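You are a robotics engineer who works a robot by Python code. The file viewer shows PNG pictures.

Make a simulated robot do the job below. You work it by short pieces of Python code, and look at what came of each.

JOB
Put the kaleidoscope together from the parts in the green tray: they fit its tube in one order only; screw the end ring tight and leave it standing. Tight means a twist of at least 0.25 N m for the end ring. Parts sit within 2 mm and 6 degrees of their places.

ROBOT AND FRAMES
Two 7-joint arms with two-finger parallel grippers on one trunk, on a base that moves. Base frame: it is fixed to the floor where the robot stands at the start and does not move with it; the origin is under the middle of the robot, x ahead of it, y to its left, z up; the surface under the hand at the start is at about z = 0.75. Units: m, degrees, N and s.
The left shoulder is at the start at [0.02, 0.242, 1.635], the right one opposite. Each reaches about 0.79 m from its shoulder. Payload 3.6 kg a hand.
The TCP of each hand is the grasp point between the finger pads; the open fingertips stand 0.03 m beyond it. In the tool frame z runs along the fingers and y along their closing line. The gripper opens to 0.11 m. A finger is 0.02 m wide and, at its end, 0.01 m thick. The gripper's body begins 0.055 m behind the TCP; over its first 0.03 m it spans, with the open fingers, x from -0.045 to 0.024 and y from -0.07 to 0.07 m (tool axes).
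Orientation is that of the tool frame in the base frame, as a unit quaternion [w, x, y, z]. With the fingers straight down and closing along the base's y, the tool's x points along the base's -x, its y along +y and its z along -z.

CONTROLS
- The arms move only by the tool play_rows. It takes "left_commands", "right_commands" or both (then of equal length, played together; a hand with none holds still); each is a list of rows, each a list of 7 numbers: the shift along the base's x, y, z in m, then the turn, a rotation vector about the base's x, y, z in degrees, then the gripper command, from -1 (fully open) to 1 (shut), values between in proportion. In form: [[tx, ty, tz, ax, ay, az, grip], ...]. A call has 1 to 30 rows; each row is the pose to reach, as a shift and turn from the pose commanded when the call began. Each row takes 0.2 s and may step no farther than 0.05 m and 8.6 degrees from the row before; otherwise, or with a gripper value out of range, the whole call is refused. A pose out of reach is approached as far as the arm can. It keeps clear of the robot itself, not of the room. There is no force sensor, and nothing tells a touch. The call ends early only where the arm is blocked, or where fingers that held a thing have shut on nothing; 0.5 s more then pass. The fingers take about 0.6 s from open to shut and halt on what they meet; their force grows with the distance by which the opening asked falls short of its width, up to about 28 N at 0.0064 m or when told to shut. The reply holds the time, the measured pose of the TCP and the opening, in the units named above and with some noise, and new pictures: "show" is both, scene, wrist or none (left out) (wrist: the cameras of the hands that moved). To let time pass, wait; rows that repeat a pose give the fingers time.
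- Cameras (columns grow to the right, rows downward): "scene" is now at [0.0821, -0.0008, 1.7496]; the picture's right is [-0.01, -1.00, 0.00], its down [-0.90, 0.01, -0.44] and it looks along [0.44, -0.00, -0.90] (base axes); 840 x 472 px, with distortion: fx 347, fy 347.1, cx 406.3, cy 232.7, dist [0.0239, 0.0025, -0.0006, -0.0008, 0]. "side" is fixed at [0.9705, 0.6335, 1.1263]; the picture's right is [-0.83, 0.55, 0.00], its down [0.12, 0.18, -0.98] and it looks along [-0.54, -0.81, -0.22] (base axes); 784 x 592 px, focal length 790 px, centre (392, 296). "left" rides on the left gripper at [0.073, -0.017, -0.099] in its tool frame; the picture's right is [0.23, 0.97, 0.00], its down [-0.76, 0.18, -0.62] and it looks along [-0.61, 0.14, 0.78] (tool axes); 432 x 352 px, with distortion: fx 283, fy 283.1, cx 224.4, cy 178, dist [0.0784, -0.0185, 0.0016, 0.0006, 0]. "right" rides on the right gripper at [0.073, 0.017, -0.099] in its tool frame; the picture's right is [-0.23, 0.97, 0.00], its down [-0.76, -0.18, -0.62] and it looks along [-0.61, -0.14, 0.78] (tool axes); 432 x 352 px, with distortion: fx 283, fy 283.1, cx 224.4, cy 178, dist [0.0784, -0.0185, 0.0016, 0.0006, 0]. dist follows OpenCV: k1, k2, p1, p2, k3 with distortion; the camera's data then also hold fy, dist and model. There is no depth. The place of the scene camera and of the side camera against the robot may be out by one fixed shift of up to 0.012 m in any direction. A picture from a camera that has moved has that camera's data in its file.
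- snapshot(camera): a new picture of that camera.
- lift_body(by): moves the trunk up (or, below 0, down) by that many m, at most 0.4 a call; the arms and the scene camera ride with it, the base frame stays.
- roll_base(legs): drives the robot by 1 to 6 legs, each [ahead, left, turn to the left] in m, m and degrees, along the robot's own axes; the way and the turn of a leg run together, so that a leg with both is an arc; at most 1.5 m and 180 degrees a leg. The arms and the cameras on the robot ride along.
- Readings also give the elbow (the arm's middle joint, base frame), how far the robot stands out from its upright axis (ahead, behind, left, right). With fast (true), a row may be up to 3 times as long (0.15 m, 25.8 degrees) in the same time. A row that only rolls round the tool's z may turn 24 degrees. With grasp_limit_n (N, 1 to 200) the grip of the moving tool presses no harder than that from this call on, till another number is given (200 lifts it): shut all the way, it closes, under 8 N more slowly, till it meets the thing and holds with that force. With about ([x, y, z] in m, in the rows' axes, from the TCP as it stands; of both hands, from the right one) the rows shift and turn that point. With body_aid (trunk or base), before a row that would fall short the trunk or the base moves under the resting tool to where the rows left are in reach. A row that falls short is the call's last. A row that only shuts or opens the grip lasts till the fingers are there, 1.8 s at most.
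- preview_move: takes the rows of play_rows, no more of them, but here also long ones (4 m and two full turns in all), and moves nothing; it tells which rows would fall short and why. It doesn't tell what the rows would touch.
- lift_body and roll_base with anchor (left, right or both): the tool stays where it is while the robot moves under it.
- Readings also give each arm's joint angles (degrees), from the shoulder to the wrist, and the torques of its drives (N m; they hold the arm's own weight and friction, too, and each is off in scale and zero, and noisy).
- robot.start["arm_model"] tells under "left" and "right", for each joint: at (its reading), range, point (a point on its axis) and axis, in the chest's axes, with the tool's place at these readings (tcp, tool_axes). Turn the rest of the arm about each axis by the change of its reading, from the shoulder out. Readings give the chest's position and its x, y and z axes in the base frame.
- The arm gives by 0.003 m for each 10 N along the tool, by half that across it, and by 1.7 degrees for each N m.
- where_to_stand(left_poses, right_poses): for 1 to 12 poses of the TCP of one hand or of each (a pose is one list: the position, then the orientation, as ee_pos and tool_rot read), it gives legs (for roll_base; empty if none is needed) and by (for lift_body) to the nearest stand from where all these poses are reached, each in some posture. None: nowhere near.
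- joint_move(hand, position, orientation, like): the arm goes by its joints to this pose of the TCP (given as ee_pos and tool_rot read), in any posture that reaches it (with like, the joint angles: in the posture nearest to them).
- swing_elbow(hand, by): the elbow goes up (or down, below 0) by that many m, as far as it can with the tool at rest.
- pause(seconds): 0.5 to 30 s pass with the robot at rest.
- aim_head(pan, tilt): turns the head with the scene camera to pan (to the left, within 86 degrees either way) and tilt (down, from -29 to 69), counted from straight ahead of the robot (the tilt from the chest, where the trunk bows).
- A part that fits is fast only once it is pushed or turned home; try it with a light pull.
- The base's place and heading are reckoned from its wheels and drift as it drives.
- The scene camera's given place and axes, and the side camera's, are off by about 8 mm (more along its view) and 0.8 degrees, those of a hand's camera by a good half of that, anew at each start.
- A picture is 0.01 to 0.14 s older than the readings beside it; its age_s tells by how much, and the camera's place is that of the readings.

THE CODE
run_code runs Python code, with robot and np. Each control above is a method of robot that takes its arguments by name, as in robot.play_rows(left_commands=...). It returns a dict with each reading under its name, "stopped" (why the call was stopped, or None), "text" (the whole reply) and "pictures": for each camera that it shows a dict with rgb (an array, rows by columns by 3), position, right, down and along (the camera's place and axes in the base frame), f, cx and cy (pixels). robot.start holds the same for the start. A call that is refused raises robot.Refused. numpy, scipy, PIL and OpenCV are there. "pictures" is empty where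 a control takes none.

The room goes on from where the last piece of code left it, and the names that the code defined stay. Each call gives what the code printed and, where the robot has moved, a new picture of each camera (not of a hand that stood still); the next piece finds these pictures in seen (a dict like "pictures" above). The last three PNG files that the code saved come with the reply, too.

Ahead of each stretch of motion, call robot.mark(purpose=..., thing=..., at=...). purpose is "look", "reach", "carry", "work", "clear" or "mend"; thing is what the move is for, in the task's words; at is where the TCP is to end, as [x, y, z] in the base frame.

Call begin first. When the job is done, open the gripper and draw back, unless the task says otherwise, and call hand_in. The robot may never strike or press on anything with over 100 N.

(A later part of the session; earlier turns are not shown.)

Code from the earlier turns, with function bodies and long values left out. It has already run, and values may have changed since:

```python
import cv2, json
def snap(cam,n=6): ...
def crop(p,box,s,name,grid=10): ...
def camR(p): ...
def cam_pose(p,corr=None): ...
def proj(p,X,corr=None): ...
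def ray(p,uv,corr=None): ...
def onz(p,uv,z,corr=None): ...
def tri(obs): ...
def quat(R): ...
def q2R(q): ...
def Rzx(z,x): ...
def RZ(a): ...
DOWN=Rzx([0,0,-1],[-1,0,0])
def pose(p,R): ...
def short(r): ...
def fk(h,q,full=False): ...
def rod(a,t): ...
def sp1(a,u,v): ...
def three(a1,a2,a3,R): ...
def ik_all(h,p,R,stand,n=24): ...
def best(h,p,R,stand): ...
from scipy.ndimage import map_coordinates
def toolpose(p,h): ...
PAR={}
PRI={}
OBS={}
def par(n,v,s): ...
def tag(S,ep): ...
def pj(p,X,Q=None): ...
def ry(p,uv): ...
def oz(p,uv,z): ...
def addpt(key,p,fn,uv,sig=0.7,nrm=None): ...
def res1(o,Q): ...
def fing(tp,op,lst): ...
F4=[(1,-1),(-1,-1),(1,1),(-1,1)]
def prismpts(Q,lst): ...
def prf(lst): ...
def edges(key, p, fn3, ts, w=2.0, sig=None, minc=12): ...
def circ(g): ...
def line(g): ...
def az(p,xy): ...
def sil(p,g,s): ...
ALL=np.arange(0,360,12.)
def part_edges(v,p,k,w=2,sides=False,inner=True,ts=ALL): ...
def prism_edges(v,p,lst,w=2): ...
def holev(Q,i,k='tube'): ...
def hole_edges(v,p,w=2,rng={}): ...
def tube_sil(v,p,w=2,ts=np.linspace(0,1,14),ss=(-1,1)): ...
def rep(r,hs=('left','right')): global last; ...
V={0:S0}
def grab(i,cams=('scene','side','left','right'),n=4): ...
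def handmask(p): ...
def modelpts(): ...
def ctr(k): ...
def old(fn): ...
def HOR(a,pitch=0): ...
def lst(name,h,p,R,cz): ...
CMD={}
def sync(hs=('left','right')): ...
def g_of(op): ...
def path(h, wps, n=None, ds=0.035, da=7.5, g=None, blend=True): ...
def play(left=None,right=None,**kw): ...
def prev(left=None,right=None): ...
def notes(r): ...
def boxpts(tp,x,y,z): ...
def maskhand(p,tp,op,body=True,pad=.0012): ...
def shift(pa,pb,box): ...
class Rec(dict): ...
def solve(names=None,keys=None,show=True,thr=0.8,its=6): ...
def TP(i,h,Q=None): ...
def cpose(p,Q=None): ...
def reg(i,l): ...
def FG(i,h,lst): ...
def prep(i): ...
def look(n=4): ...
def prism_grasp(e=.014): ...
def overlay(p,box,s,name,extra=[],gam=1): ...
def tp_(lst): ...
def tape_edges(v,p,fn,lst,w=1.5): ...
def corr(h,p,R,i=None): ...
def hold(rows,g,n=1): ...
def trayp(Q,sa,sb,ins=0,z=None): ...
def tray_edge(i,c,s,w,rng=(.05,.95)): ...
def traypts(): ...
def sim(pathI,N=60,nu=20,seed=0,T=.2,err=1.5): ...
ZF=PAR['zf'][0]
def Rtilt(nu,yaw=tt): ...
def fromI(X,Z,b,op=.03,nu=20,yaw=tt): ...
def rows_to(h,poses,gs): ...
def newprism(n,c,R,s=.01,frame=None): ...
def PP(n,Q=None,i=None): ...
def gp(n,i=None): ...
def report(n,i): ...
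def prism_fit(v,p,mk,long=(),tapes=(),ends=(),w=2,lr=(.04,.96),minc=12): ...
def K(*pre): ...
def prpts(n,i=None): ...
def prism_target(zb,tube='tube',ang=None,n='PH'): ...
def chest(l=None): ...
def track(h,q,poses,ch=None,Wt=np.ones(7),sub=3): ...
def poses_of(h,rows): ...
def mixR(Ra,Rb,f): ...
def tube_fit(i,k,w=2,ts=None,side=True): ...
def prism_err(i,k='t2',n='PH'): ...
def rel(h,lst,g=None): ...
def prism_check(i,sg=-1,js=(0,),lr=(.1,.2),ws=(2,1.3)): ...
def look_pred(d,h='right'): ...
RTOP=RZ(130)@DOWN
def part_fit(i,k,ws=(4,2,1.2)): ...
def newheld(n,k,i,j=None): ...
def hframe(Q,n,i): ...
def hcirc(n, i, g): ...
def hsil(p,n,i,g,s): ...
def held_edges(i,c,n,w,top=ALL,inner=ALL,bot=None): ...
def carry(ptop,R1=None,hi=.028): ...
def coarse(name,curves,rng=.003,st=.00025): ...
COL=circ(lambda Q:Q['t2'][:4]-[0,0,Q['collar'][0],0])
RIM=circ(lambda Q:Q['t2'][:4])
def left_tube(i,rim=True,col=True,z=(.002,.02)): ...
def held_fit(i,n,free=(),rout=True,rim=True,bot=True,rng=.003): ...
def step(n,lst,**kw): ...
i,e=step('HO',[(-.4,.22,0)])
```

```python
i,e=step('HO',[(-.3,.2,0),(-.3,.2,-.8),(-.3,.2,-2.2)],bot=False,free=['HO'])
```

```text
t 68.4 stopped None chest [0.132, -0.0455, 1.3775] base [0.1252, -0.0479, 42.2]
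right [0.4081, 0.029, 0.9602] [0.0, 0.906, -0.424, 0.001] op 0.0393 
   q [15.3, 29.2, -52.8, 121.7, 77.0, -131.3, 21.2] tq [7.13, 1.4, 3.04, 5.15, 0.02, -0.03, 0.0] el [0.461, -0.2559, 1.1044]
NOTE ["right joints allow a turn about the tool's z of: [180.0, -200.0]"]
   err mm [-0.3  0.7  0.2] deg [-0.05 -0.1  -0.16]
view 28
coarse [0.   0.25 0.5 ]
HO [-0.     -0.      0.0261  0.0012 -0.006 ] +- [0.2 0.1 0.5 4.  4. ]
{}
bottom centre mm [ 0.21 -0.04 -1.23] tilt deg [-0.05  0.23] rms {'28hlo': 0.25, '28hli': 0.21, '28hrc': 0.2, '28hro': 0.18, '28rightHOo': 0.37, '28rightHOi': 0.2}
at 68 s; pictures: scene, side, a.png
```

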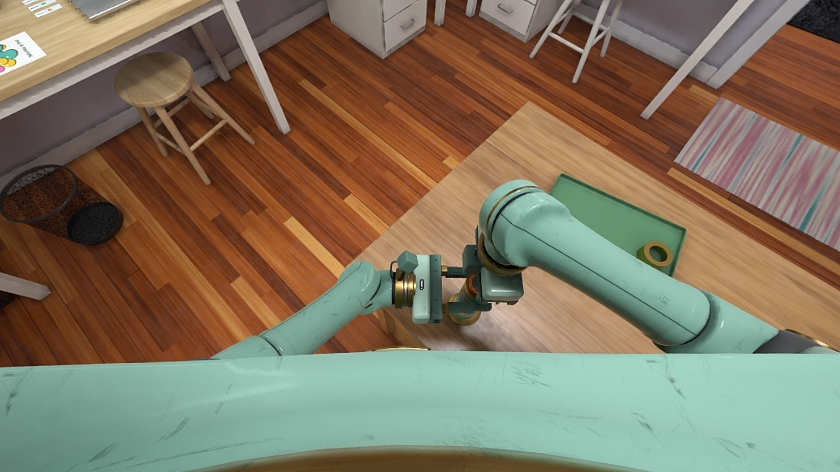

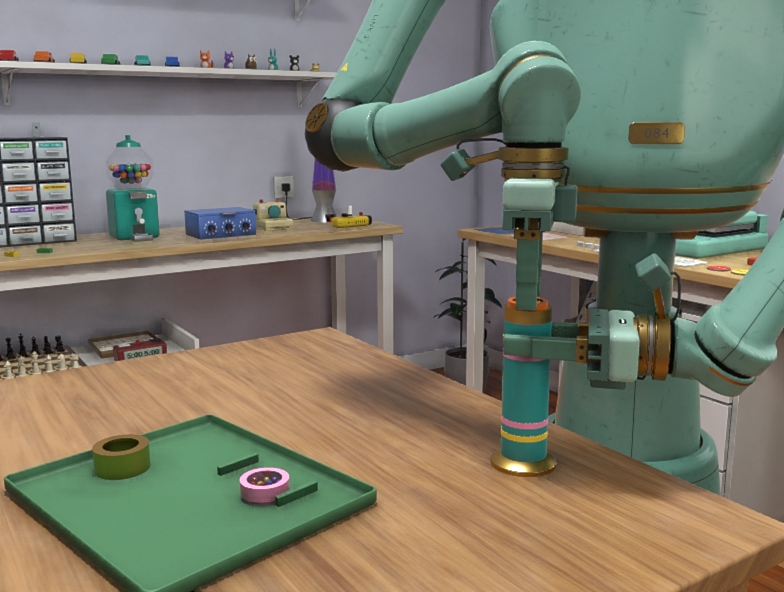

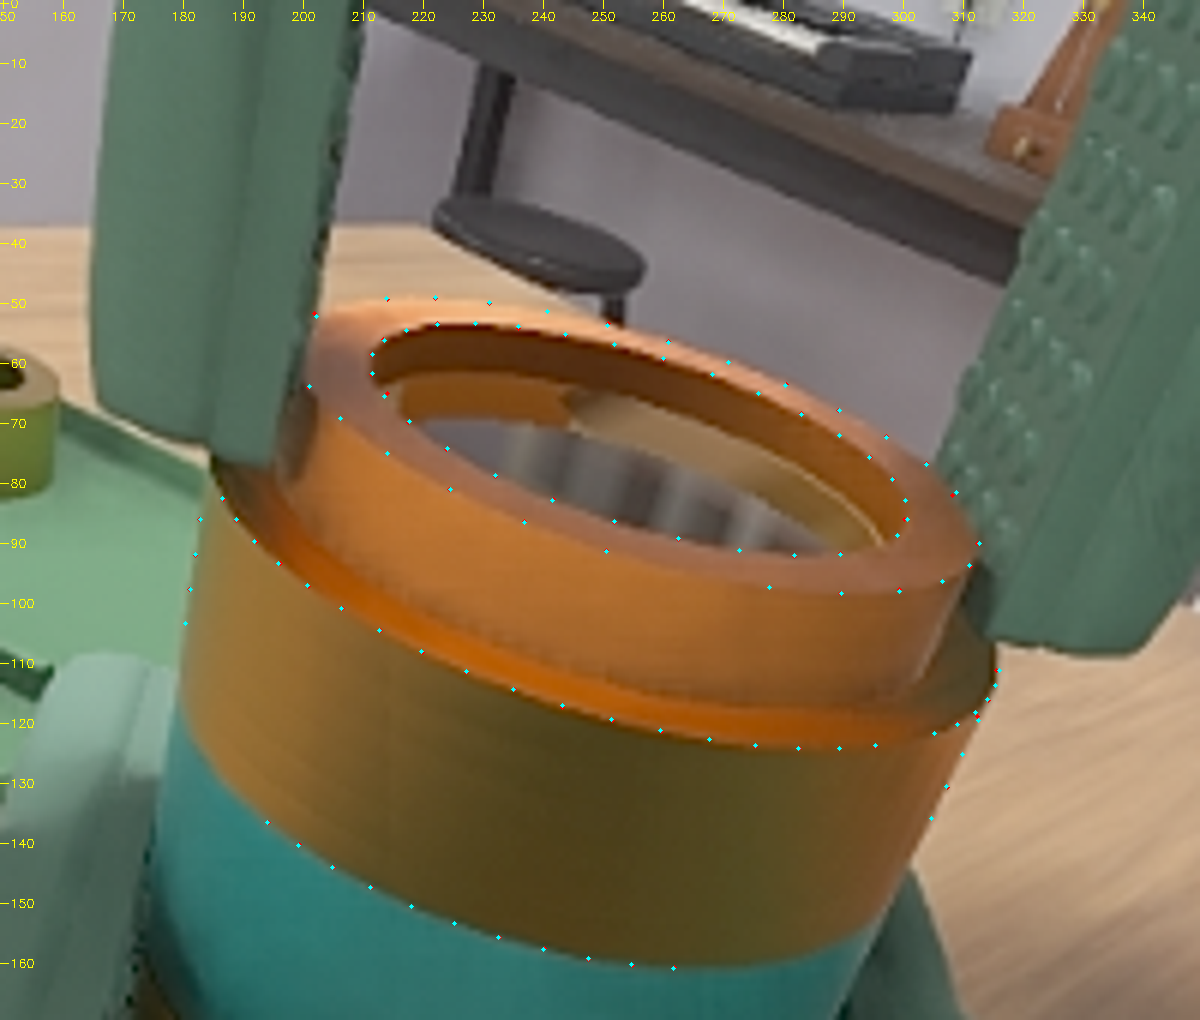

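```python
play(right=rel('right',[(-.1,0,-1.2),(-.1,0,-2.2)]))
robot.mark(purpose='clear',thing='orange disc',at=[float(v) for v in CMD['right'][0]+[0,0,.016]])
play(right=rel('right',[(0,0,0)],g_of(.048))+rel('right',[(0,0,5),(0,0,12),(0,0,16)],g_of(.056)));i=look()
overlay(V[i]['left'],(150,0,350,170),6,'a.png',[],.7)
overlay(V[i]['right'],(160,45,300,170),9,'b.png',[],.7)
```

```text
t 69.2 stopped None chest [0.1319, -0.0454, 1.3775] base [0.1252, -0.0479, 42.2]
right [0.409, 0.0291, 0.9586] [-0.001, 0.906, -0.424, 0.0] op 0.0393 
   q [15.0, 29.4, -52.7, 121.4, 76.3, -130.4, 20.4] tq [6.04, 2.09, 2.96, 5.07, -0.18, -0.25, 0.04] el [0.4611, -0.2543, 1.1043]
NOTE ["right joints allow a turn about the tool's z of: [180.0, -200.0]"]
   err mm [0.7 0.8 0.8] deg [ 0.1  -0.05 -0.16]
t 71.0 stopped None chest [0.1321, -0.0455, 1.3775] base [0.1252, -0.0479, 42.2]
right [0.4094, 0.0289, 0.9738] [-0.001, 0.906, -0.424, 0.0] op 0.0566 
   q [16.7, 29.9, -52.9, 123.7, 80.8, -134.2, 24.6] tq [6.53, 1.63, 2.76, 5.4, 0.06, -0.11, 0.07] el [0.4664, -0.2529, 1.1106]
NOTE ["right joints allow a turn about the tool's z of: [170.0, -200.0]"]
   err mm [1.1 0.6 0. ] deg [ 0.1  -0.05 -0.16]
view 29
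at 71 s; pictures: scene, right, left, side, a.png, b.png
```

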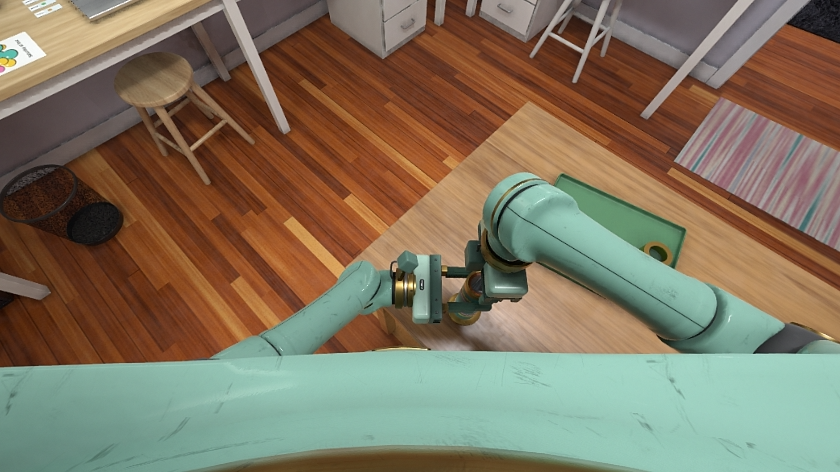

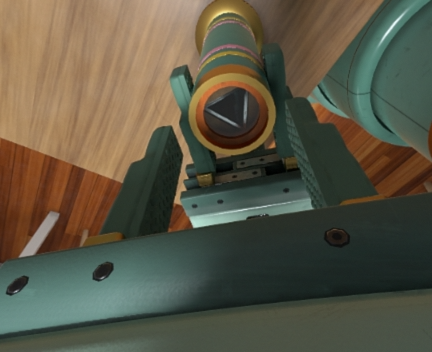

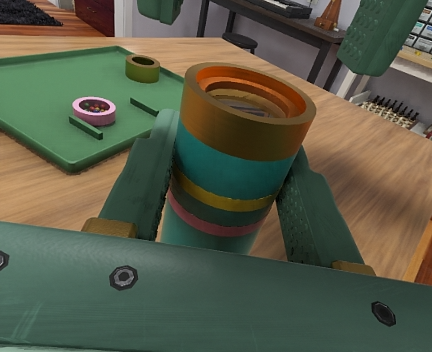

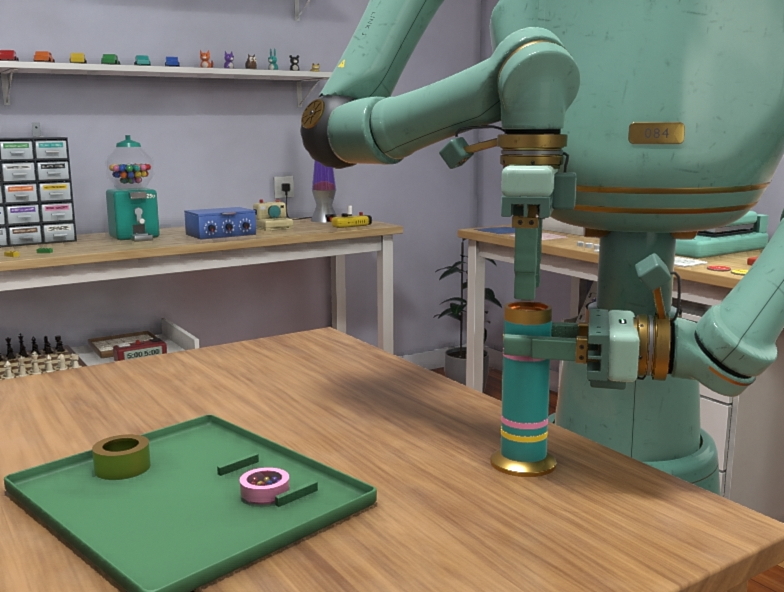

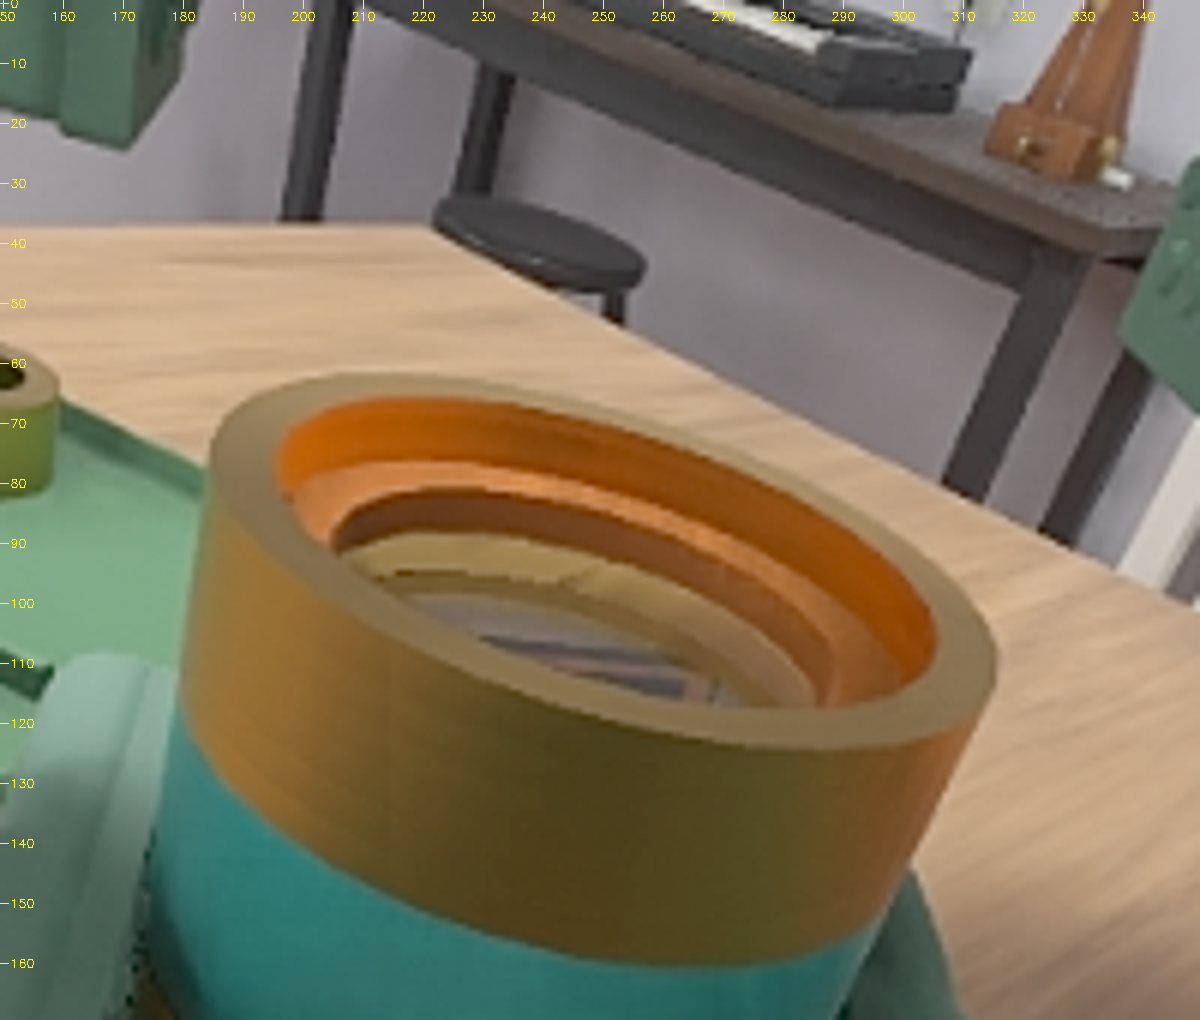

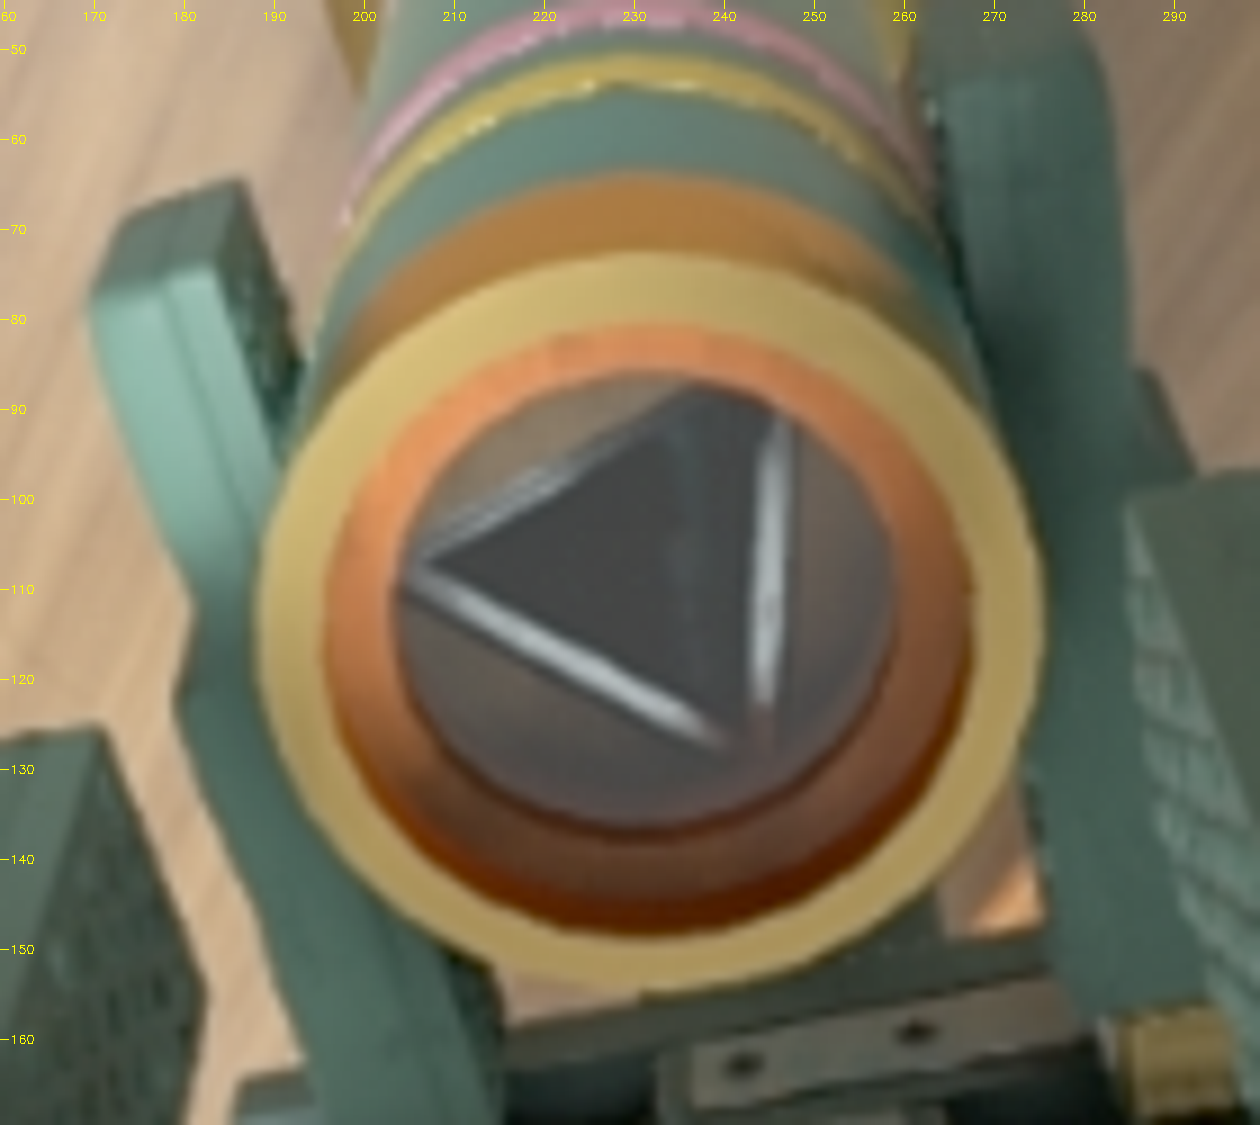

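```python
left_tube(29);par('od',[.0043,0,0],np.array([.003,.1,.1]))
def odc(r):
    def f(Q,ts):
        X=circ(lambda Q:(*Q['t2'][:2],Q['t2'][2]-Q['od'][0],r))(Q,ts);X[:,2]+=(X[:,:2]-Q['t2'][:2])@Q['od'][1:];return X
    return f
for w in (3,1.3):
    edges('29od',V[29]['left'],odc(.0162),np.arange(-130,20,6),w);solve(['od'],['29od'],show=w<2)
pp_=np.r_[PAR['pink'][:2],ZF+.037];Rp=RZ(100)@DOWN
def leave(p1,R1,g,up=.016,hi=.03):
    c0,R0=CMD['right'];d=p1-c0;d[2]=0;u=d/np.linalg.norm(d)
    return path('right',[(c0+u*.03+[0,0,.006],mixR(R0,R1,.08)),(c0+u*.10,mixR(R0,R1,.3)),(p1+[0,0,up+hi]-u*.006,R1),(p1+[0,0,up],R1)],ds=.035,g=g)
rr=leave(pp_,Rp,g_of(.063));t=robot.preview_move(right_commands=rr)['text'];print(len(rr),t)
if 'every row' in t and abs(PAR['od'][0]-.0043)<.001:
    robot.mark(purpose='reach',thing='pink bead cell',at=[float(v) for v in pp_])
    play(right=rr);i=look();part_fit(i,'pink')
    overlay(V[i]['right'],(160,60,300,180),9,'a.png',[FG(i,'right',F4)(PAR)],.7)
    T=TP(i,'right');print((PAR['pink'][:3]-T[0])@T[1])
```

```text
od [0.004  0.0031 0.0116] +- [ 0.2 10.8 15.6]
{}
12 every row is in reach
t 73.9 stopped None chest [0.132, -0.0456, 1.3777] base [0.1252, -0.0479, 42.2]
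right [0.6769, -0.0655, 0.8073] [0.001, 0.766, -0.642, 0.001] op 0.0633 
   q [20.6, 32.1, -30.9, 60.4, 62.8, -80.2, -27.6] tq [9.62, 6.93, 3.06, 4.18, -0.11, -0.03, 0.06] el [0.4945, -0.249, 1.1249]
NOTE ["right joints allow a turn about the tool's z of: [280.0, -150.0]"]
   err mm [ 1.  -1.  -0.4] deg [-0.16 -0.01  0.07]
view 30
zf [0.7542] +- [0.3]
pink [ 0.676  -0.0644  0.772   0.0244  0.0176] +- [0.2 0.2 0.3 0.1 0. ]
step [0.0038] +- [0.2]
s_30_right [-0.0009 -0.0001 -0.0005 -0.0003  0.0002  0.    ] +- [0.3 0.4 0.4 1.9 2.  2. ]
{'10righttrayfar': 1.07}
[-0.0012 -0.0001  0.0347]
at 74 s; pictures: scene, right, left, side, a.png
```

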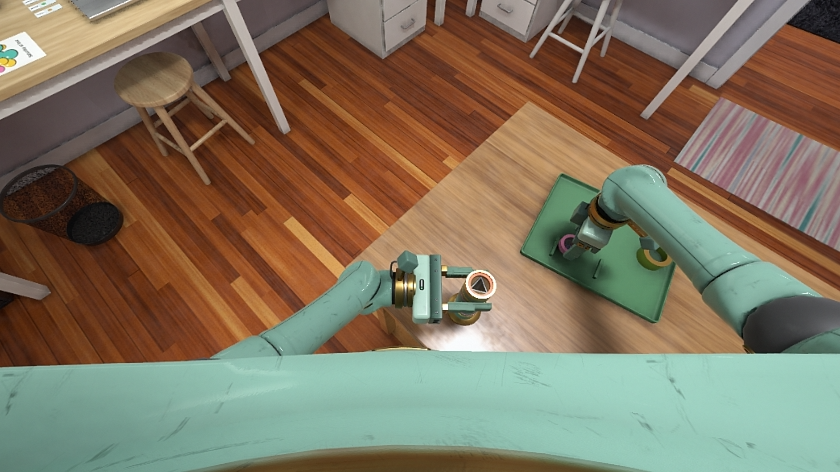

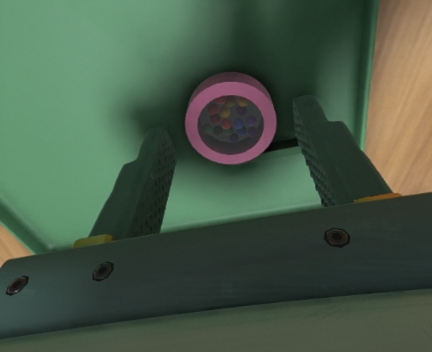

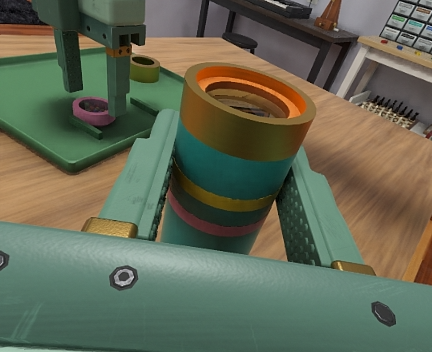

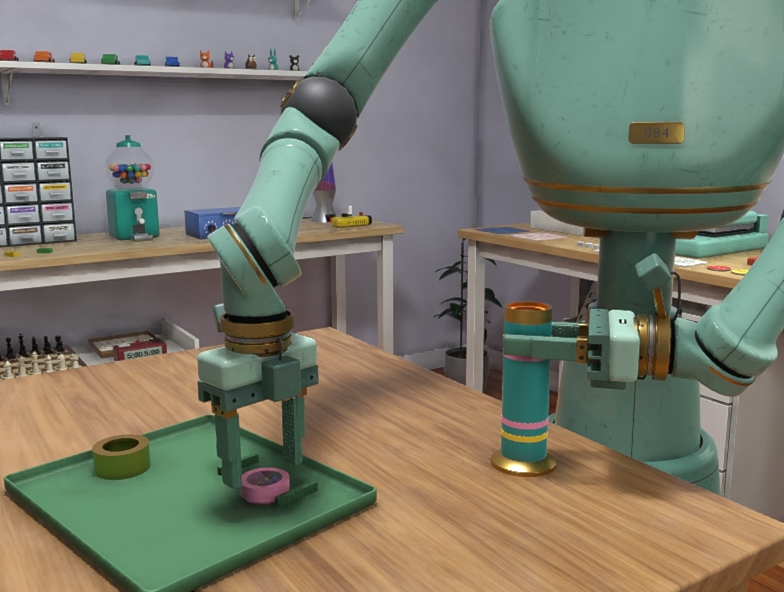

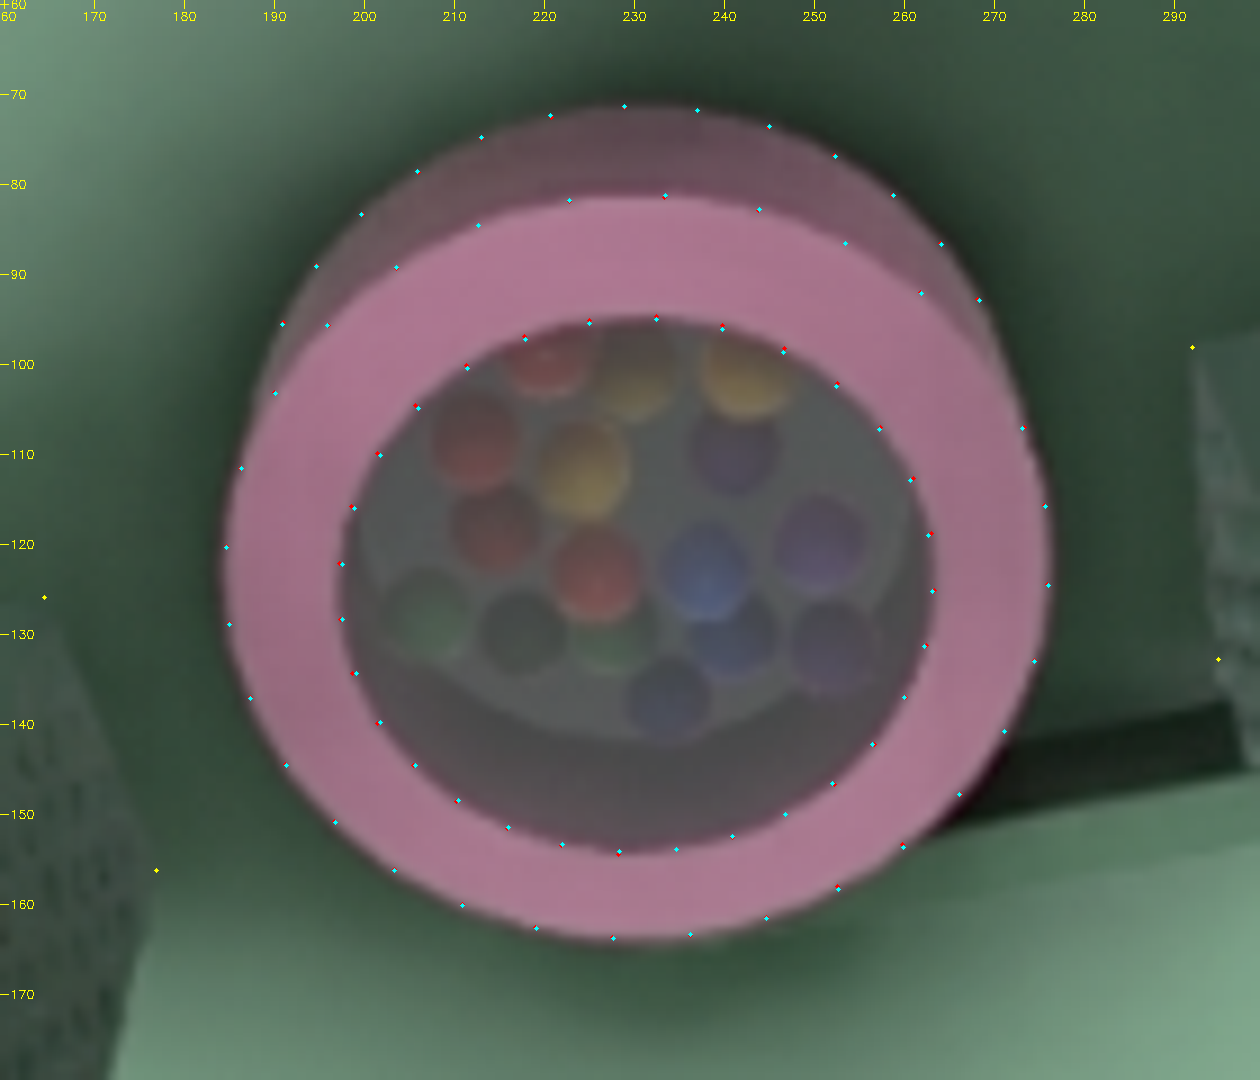

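```python
p_,_=corr('right',PAR['pink'][:3]+[0,0,.019],None)
rr=hold(hold(path('right',[(p_,None)],n=3,g=g_of(.057)),g_of(.052)),g_of(.039),3)
play(right=rr)
robot.mark(purpose='carry',thing='pink bead cell',at=[float(v) for v in np.r_[PAR['t2'][:2],.961]])
play(right=rel('right',[(0,0,3),(0,0,10),(0,0,18)]));i=look()
par('HP',[0,0,.019,0,0],np.array([.002,.0004,.001,.01,.01]));par('d_HP',[.0244,.0176,.014],np.array([.0003,.0003,.0005]))
for w in (4,2,1.2):
    held_edges(i,'right','HP',w,bot=np.arange(-40,41,8) if w<3 else None);solve(['HP','d_HP'],K('%dright'%i),show=['HP','d_HP'] if w<2 else False)
if last['right_opening']>.045 and abs(PAR['HP'][2]-.019)<.002:
    ptop=np.array([.4087,.0281,.928+.0025+.018+PAR['HP'][2]])-RTOP@[PAR['HP'][0],PAR['HP'][1],0]
    rr=carry(ptop);t=robot.preview_move(right_commands=rr)['text'];print(len(rr),t)
    if 'every row' in t:
        play(right=rr);i=look();e=held_fit(i,'HP',free=['HP','d_HP'])
        overlay(V[i]['left'],(150,0,350,170),6,'a.png',[],.7)
        overlay(V[i]['right'],(160,55,300,190),9,'b.png',[],.7)
```

```text
t 75.8 stopped None chest [0.1319, -0.0456, 1.3777] base [0.1252, -0.0479, 42.2]
right [0.6778, -0.063, 0.7911] [0.002, 0.766, -0.642, 0.001] op 0.0468 
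   q [22.3, 29.9, -31.7, 54.7, 61.4, -76.8, -30.8] tq [10.47, 5.48, 2.89, 3.55, 0.01, -0.02, -0.02] el [0.4935, -0.2333, 1.1245]
NOTE ["right joints allow a turn about the tool's z of: [270.0, -140.0]"]
   err mm [ 2.   0.3 -0.9] deg [-0.25  0.06  0.07]
t 76.8 stopped None chest [0.1321, -0.0456, 1.3777] base [0.1252, -0.0479, 42.2]
right [0.6753, -0.0647, 0.809] [0.002, 0.766, -0.642, 0.001] op 0.0468 
   q [20.6, 32.2, -30.9, 61.1, 63.1, -81.1, -26.9] tq [10.34, 6.29, 3.42, 3.7, 0.05, -0.05, -0.03] el [0.4935, -0.2497, 1.1279]
NOTE ["right joints allow a turn about the tool's z of: [280.0, -150.0]"]
   err mm [-0.5 -1.4 -1. ] deg [-0.25  0.06  0.07]
view 31
HP [ 0.0017  0.0002  0.0196  0.002  -0.0011] +- [0.4 0.1 0.7 7.8 7. ]
d_HP [0.0242 0.0177 0.0139] +- [0.2 0.1 0.4]
{}
14 every row is in reach
t 80.0 stopped None chest [0.132, -0.0455, 1.3772] base [0.1252, -0.0479, 42.2]
right [0.4086, 0.0303, 0.9674] [0.0, 0.907, -0.422, -0.001] op 0.0468 
   q [16.2, 29.4, -52.9, 122.8, 79.2, -133.0, 23.0] tq [6.42, 1.53, 3.21, 5.54, -0.11, 0.05, -0.01] el [0.4612, -0.252, 1.1064]
NOTE ["right joints allow a turn about the tool's z of: [170.0, -200.0]"]
   err mm [ 0.9  0.8 -0.7] deg [0.05 0.1  0.1 ]
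view 32
coarse [-1.    0.25  0.  ]
HP [ 0.0014 -0.      0.02    0.0036 -0.0049] +- [0.3 0.1 0.5 3.2 3.2]
d_HP [0.0244 0.0178 0.0141] +- [0.1 0.1 0.1]
{}
bottom centre mm [0.41 0.16 5.7 ] tilt deg [-0.13  0.38] rms {'32hlo': 0.29, '32hli': 0.14, '32hrc': 0.21, '32hlb': 0.13, '32hro': 0.23, '32rightHPo': 0.2, '32rightHPi': 0.19}
at 80 s; pictures: scene, right, left, side, a.png, b.png
```

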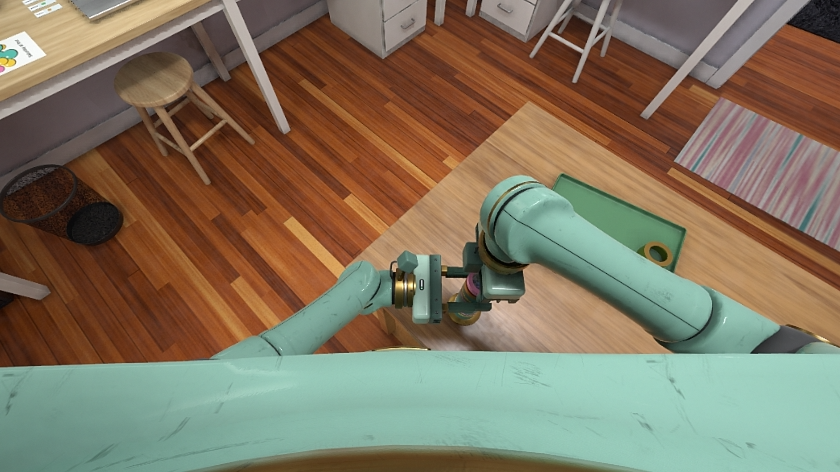

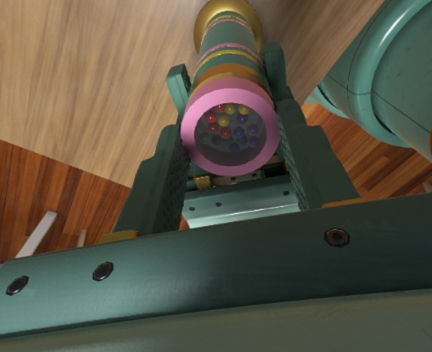

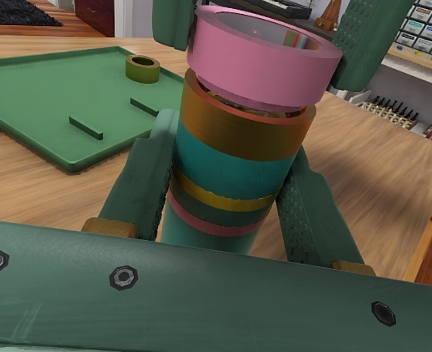

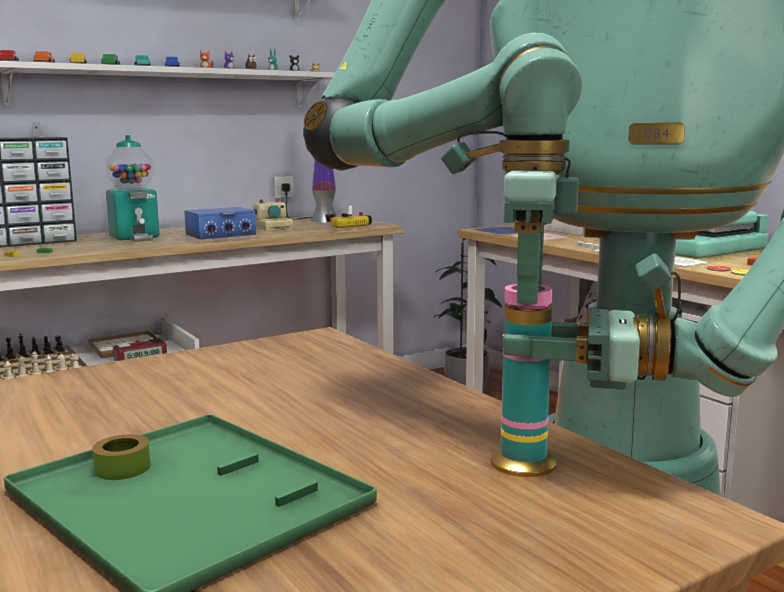

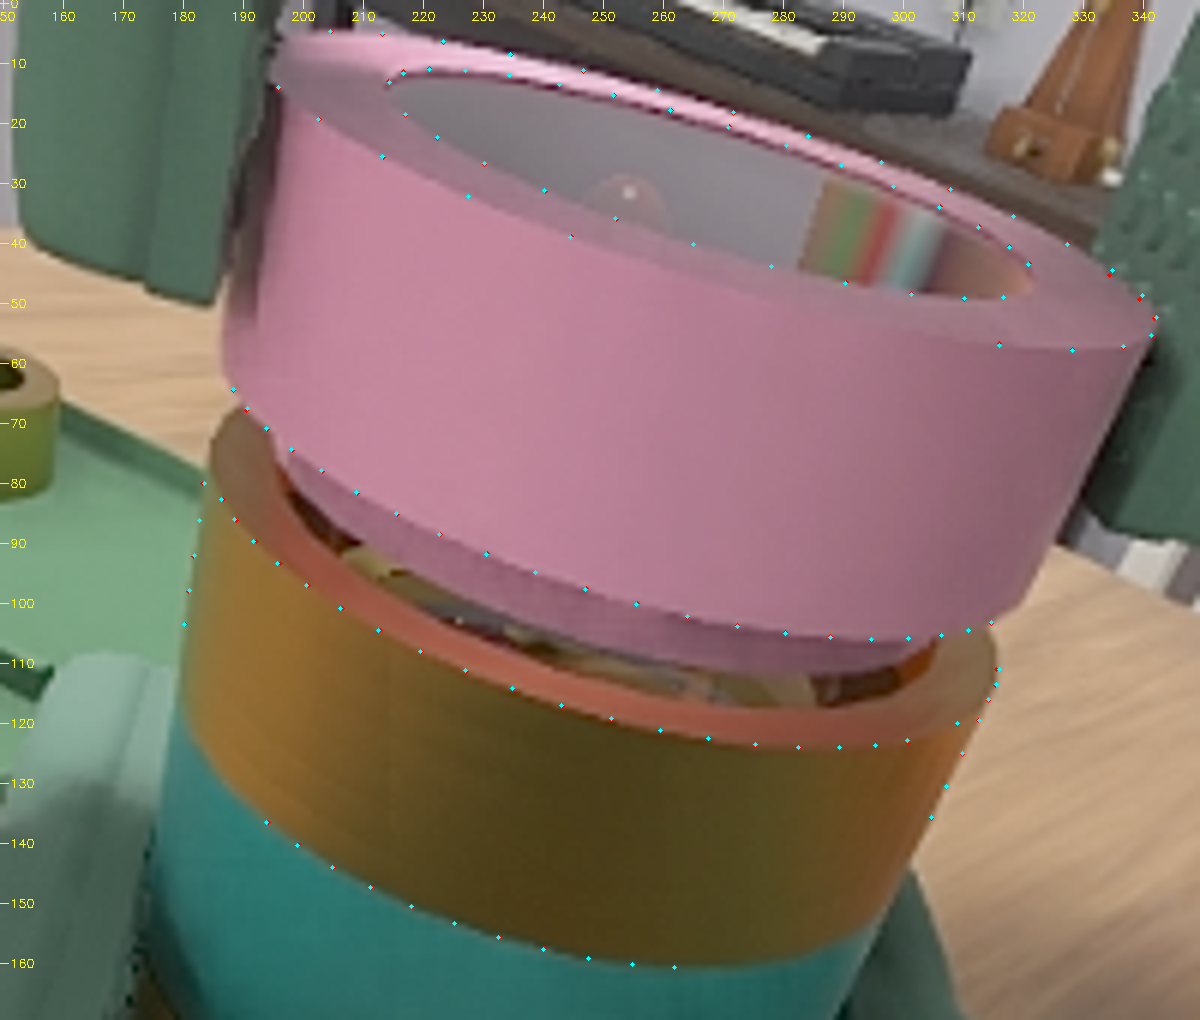

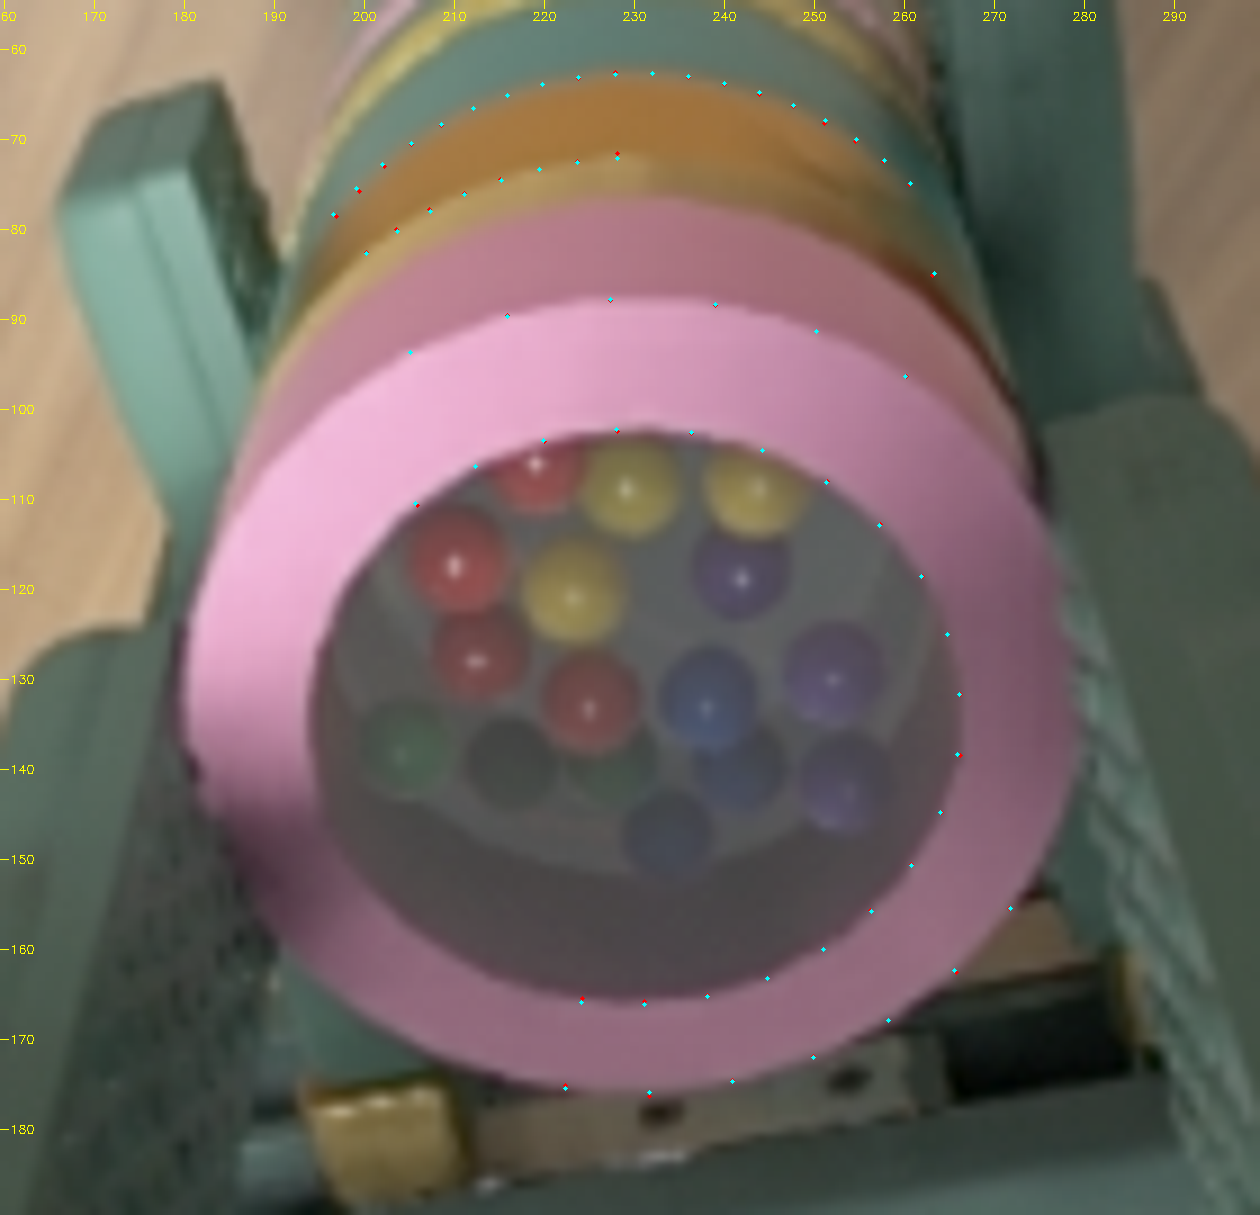

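```python
i,e=step('HP',[(-.5,-.05,-.4),(-.6,-.05,-1.0)])
if np.hypot(*e[:2])<.35:
    i,e=step('HP',[(-e[0]*.6,-e[1]*.6,-.6),(-e[0]*.6,-e[1]*.6,-1.8),(-e[0]*.6,-e[1]*.6,-3)],rout=False)
```

```text
t 80.9 stopped None chest [0.1321, -0.0455, 1.3772] base [0.1252, -0.0479, 42.2]
right [0.4078, 0.029, 0.9658] [-0.001, 0.906, -0.423, -0.002] op 0.0468 
   q [15.9, 29.5, -52.9, 122.7, 78.8, -132.5, 22.6] tq [7.23, 0.62, 2.8, 5.57, 0.02, -0.1, 0.07] el [0.4625, -0.2509, 1.1038]
NOTE ["right joints allow a turn about the tool's z of: [170.0, -200.0]"]
   err mm [ 0.7 -0.4 -1.3] deg [ 0.2   0.16 -0.05]
view 33
coarse [ 1.25 -1.5  -0.5 ]
bottom centre mm [ 0.96 -1.05  4.08] tilt deg [-0.21  0.52] rms {'33hlo': 0.31, '33hli': 0.29, '33hrc': 0.48, '33hlb': 0.2, '33hro': 0.63, '33rightHPo': 0.15, '33rightHPi': 0.18}
at 81 s; pictures: scene, side, a.png
```

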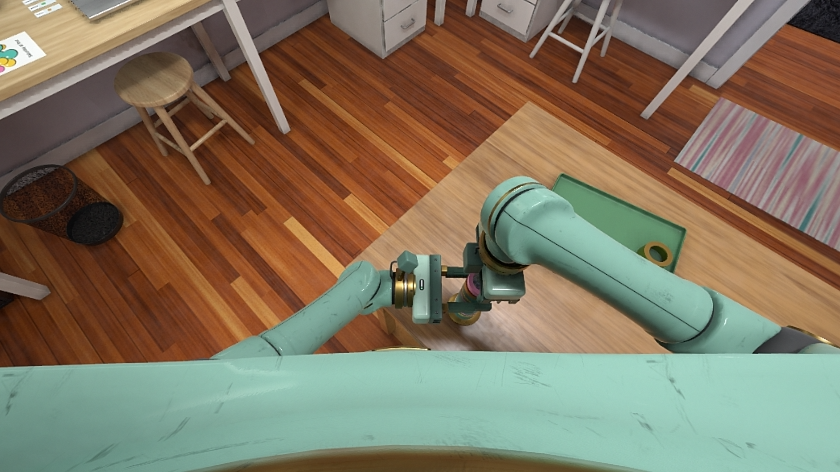

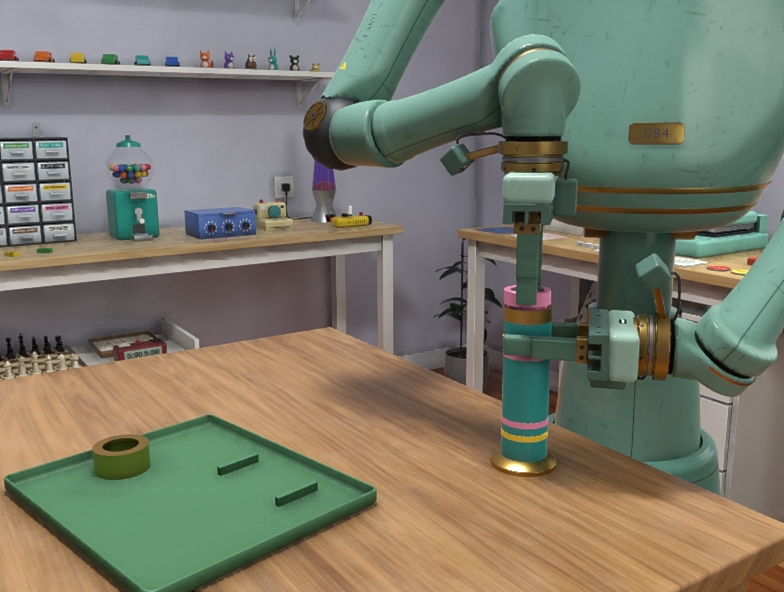

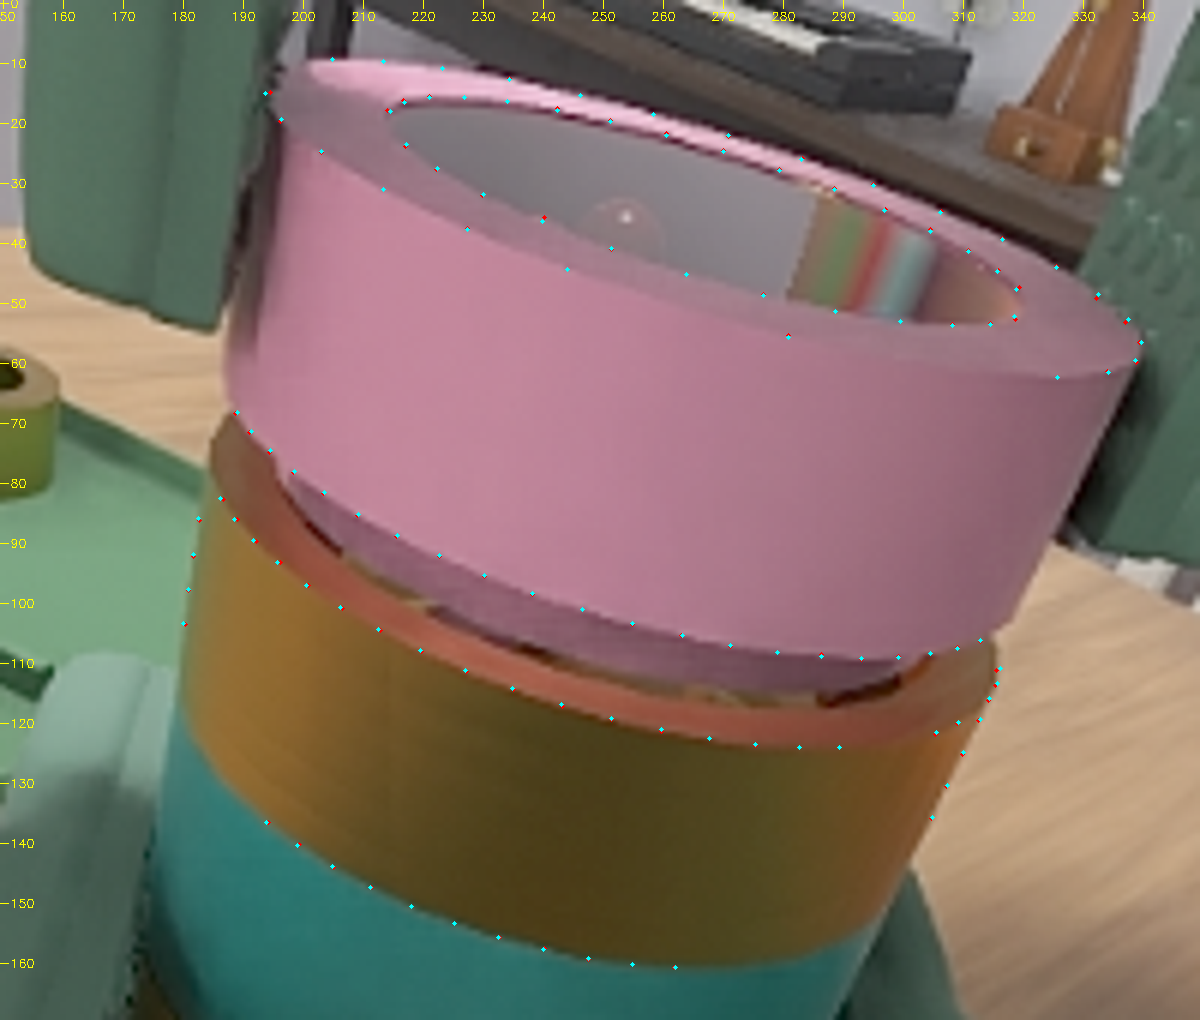

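```python
i,e=step('HP',[(-.7,.8,.1),(-.85,.95,0)],rout=False)
if np.hypot(*e[:2])<.4:
    i,e=step('HP',[(-e[0]*.6,-e[1]*.6,-.5),(-e[0]*.6,-e[1]*.6,-1.5),(-e[0]*.6,-e[1]*.6,-2.6)],rout=False)
```

```text
t 81.6 stopped None chest [0.132, -0.0455, 1.3772] base [0.1252, -0.0479, 42.2]
right [0.4073, 0.0319, 0.9666] [-0.001, 0.906, -0.423, -0.002] op 0.0468 
   q [16.2, 29.2, -53.1, 122.5, 79.0, -132.9, 22.9] tq [7.25, 0.54, 2.84, 5.22, -0.06, -0.04, 0.06] el [0.4621, -0.2485, 1.1049]
NOTE ["right joints allow a turn about the tool's z of: [170.0, -200.0]"]
   err mm [ 1.   1.5 -0.5] deg [ 0.2   0.16 -0.05]
view 34
coarse [-0.25  1.    0.5 ]
bottom centre mm [-0.31  1.17  4.66] tilt deg [-0.21  0.52] rms {'34hlo': 0.26, '34hli': 0.32, '34hrc': 0.21, '34hlb': 0.16, '34rightHPo': 0.19, '34rightHPi': 0.19}
at 82 s; pictures: scene, side, a.png
```

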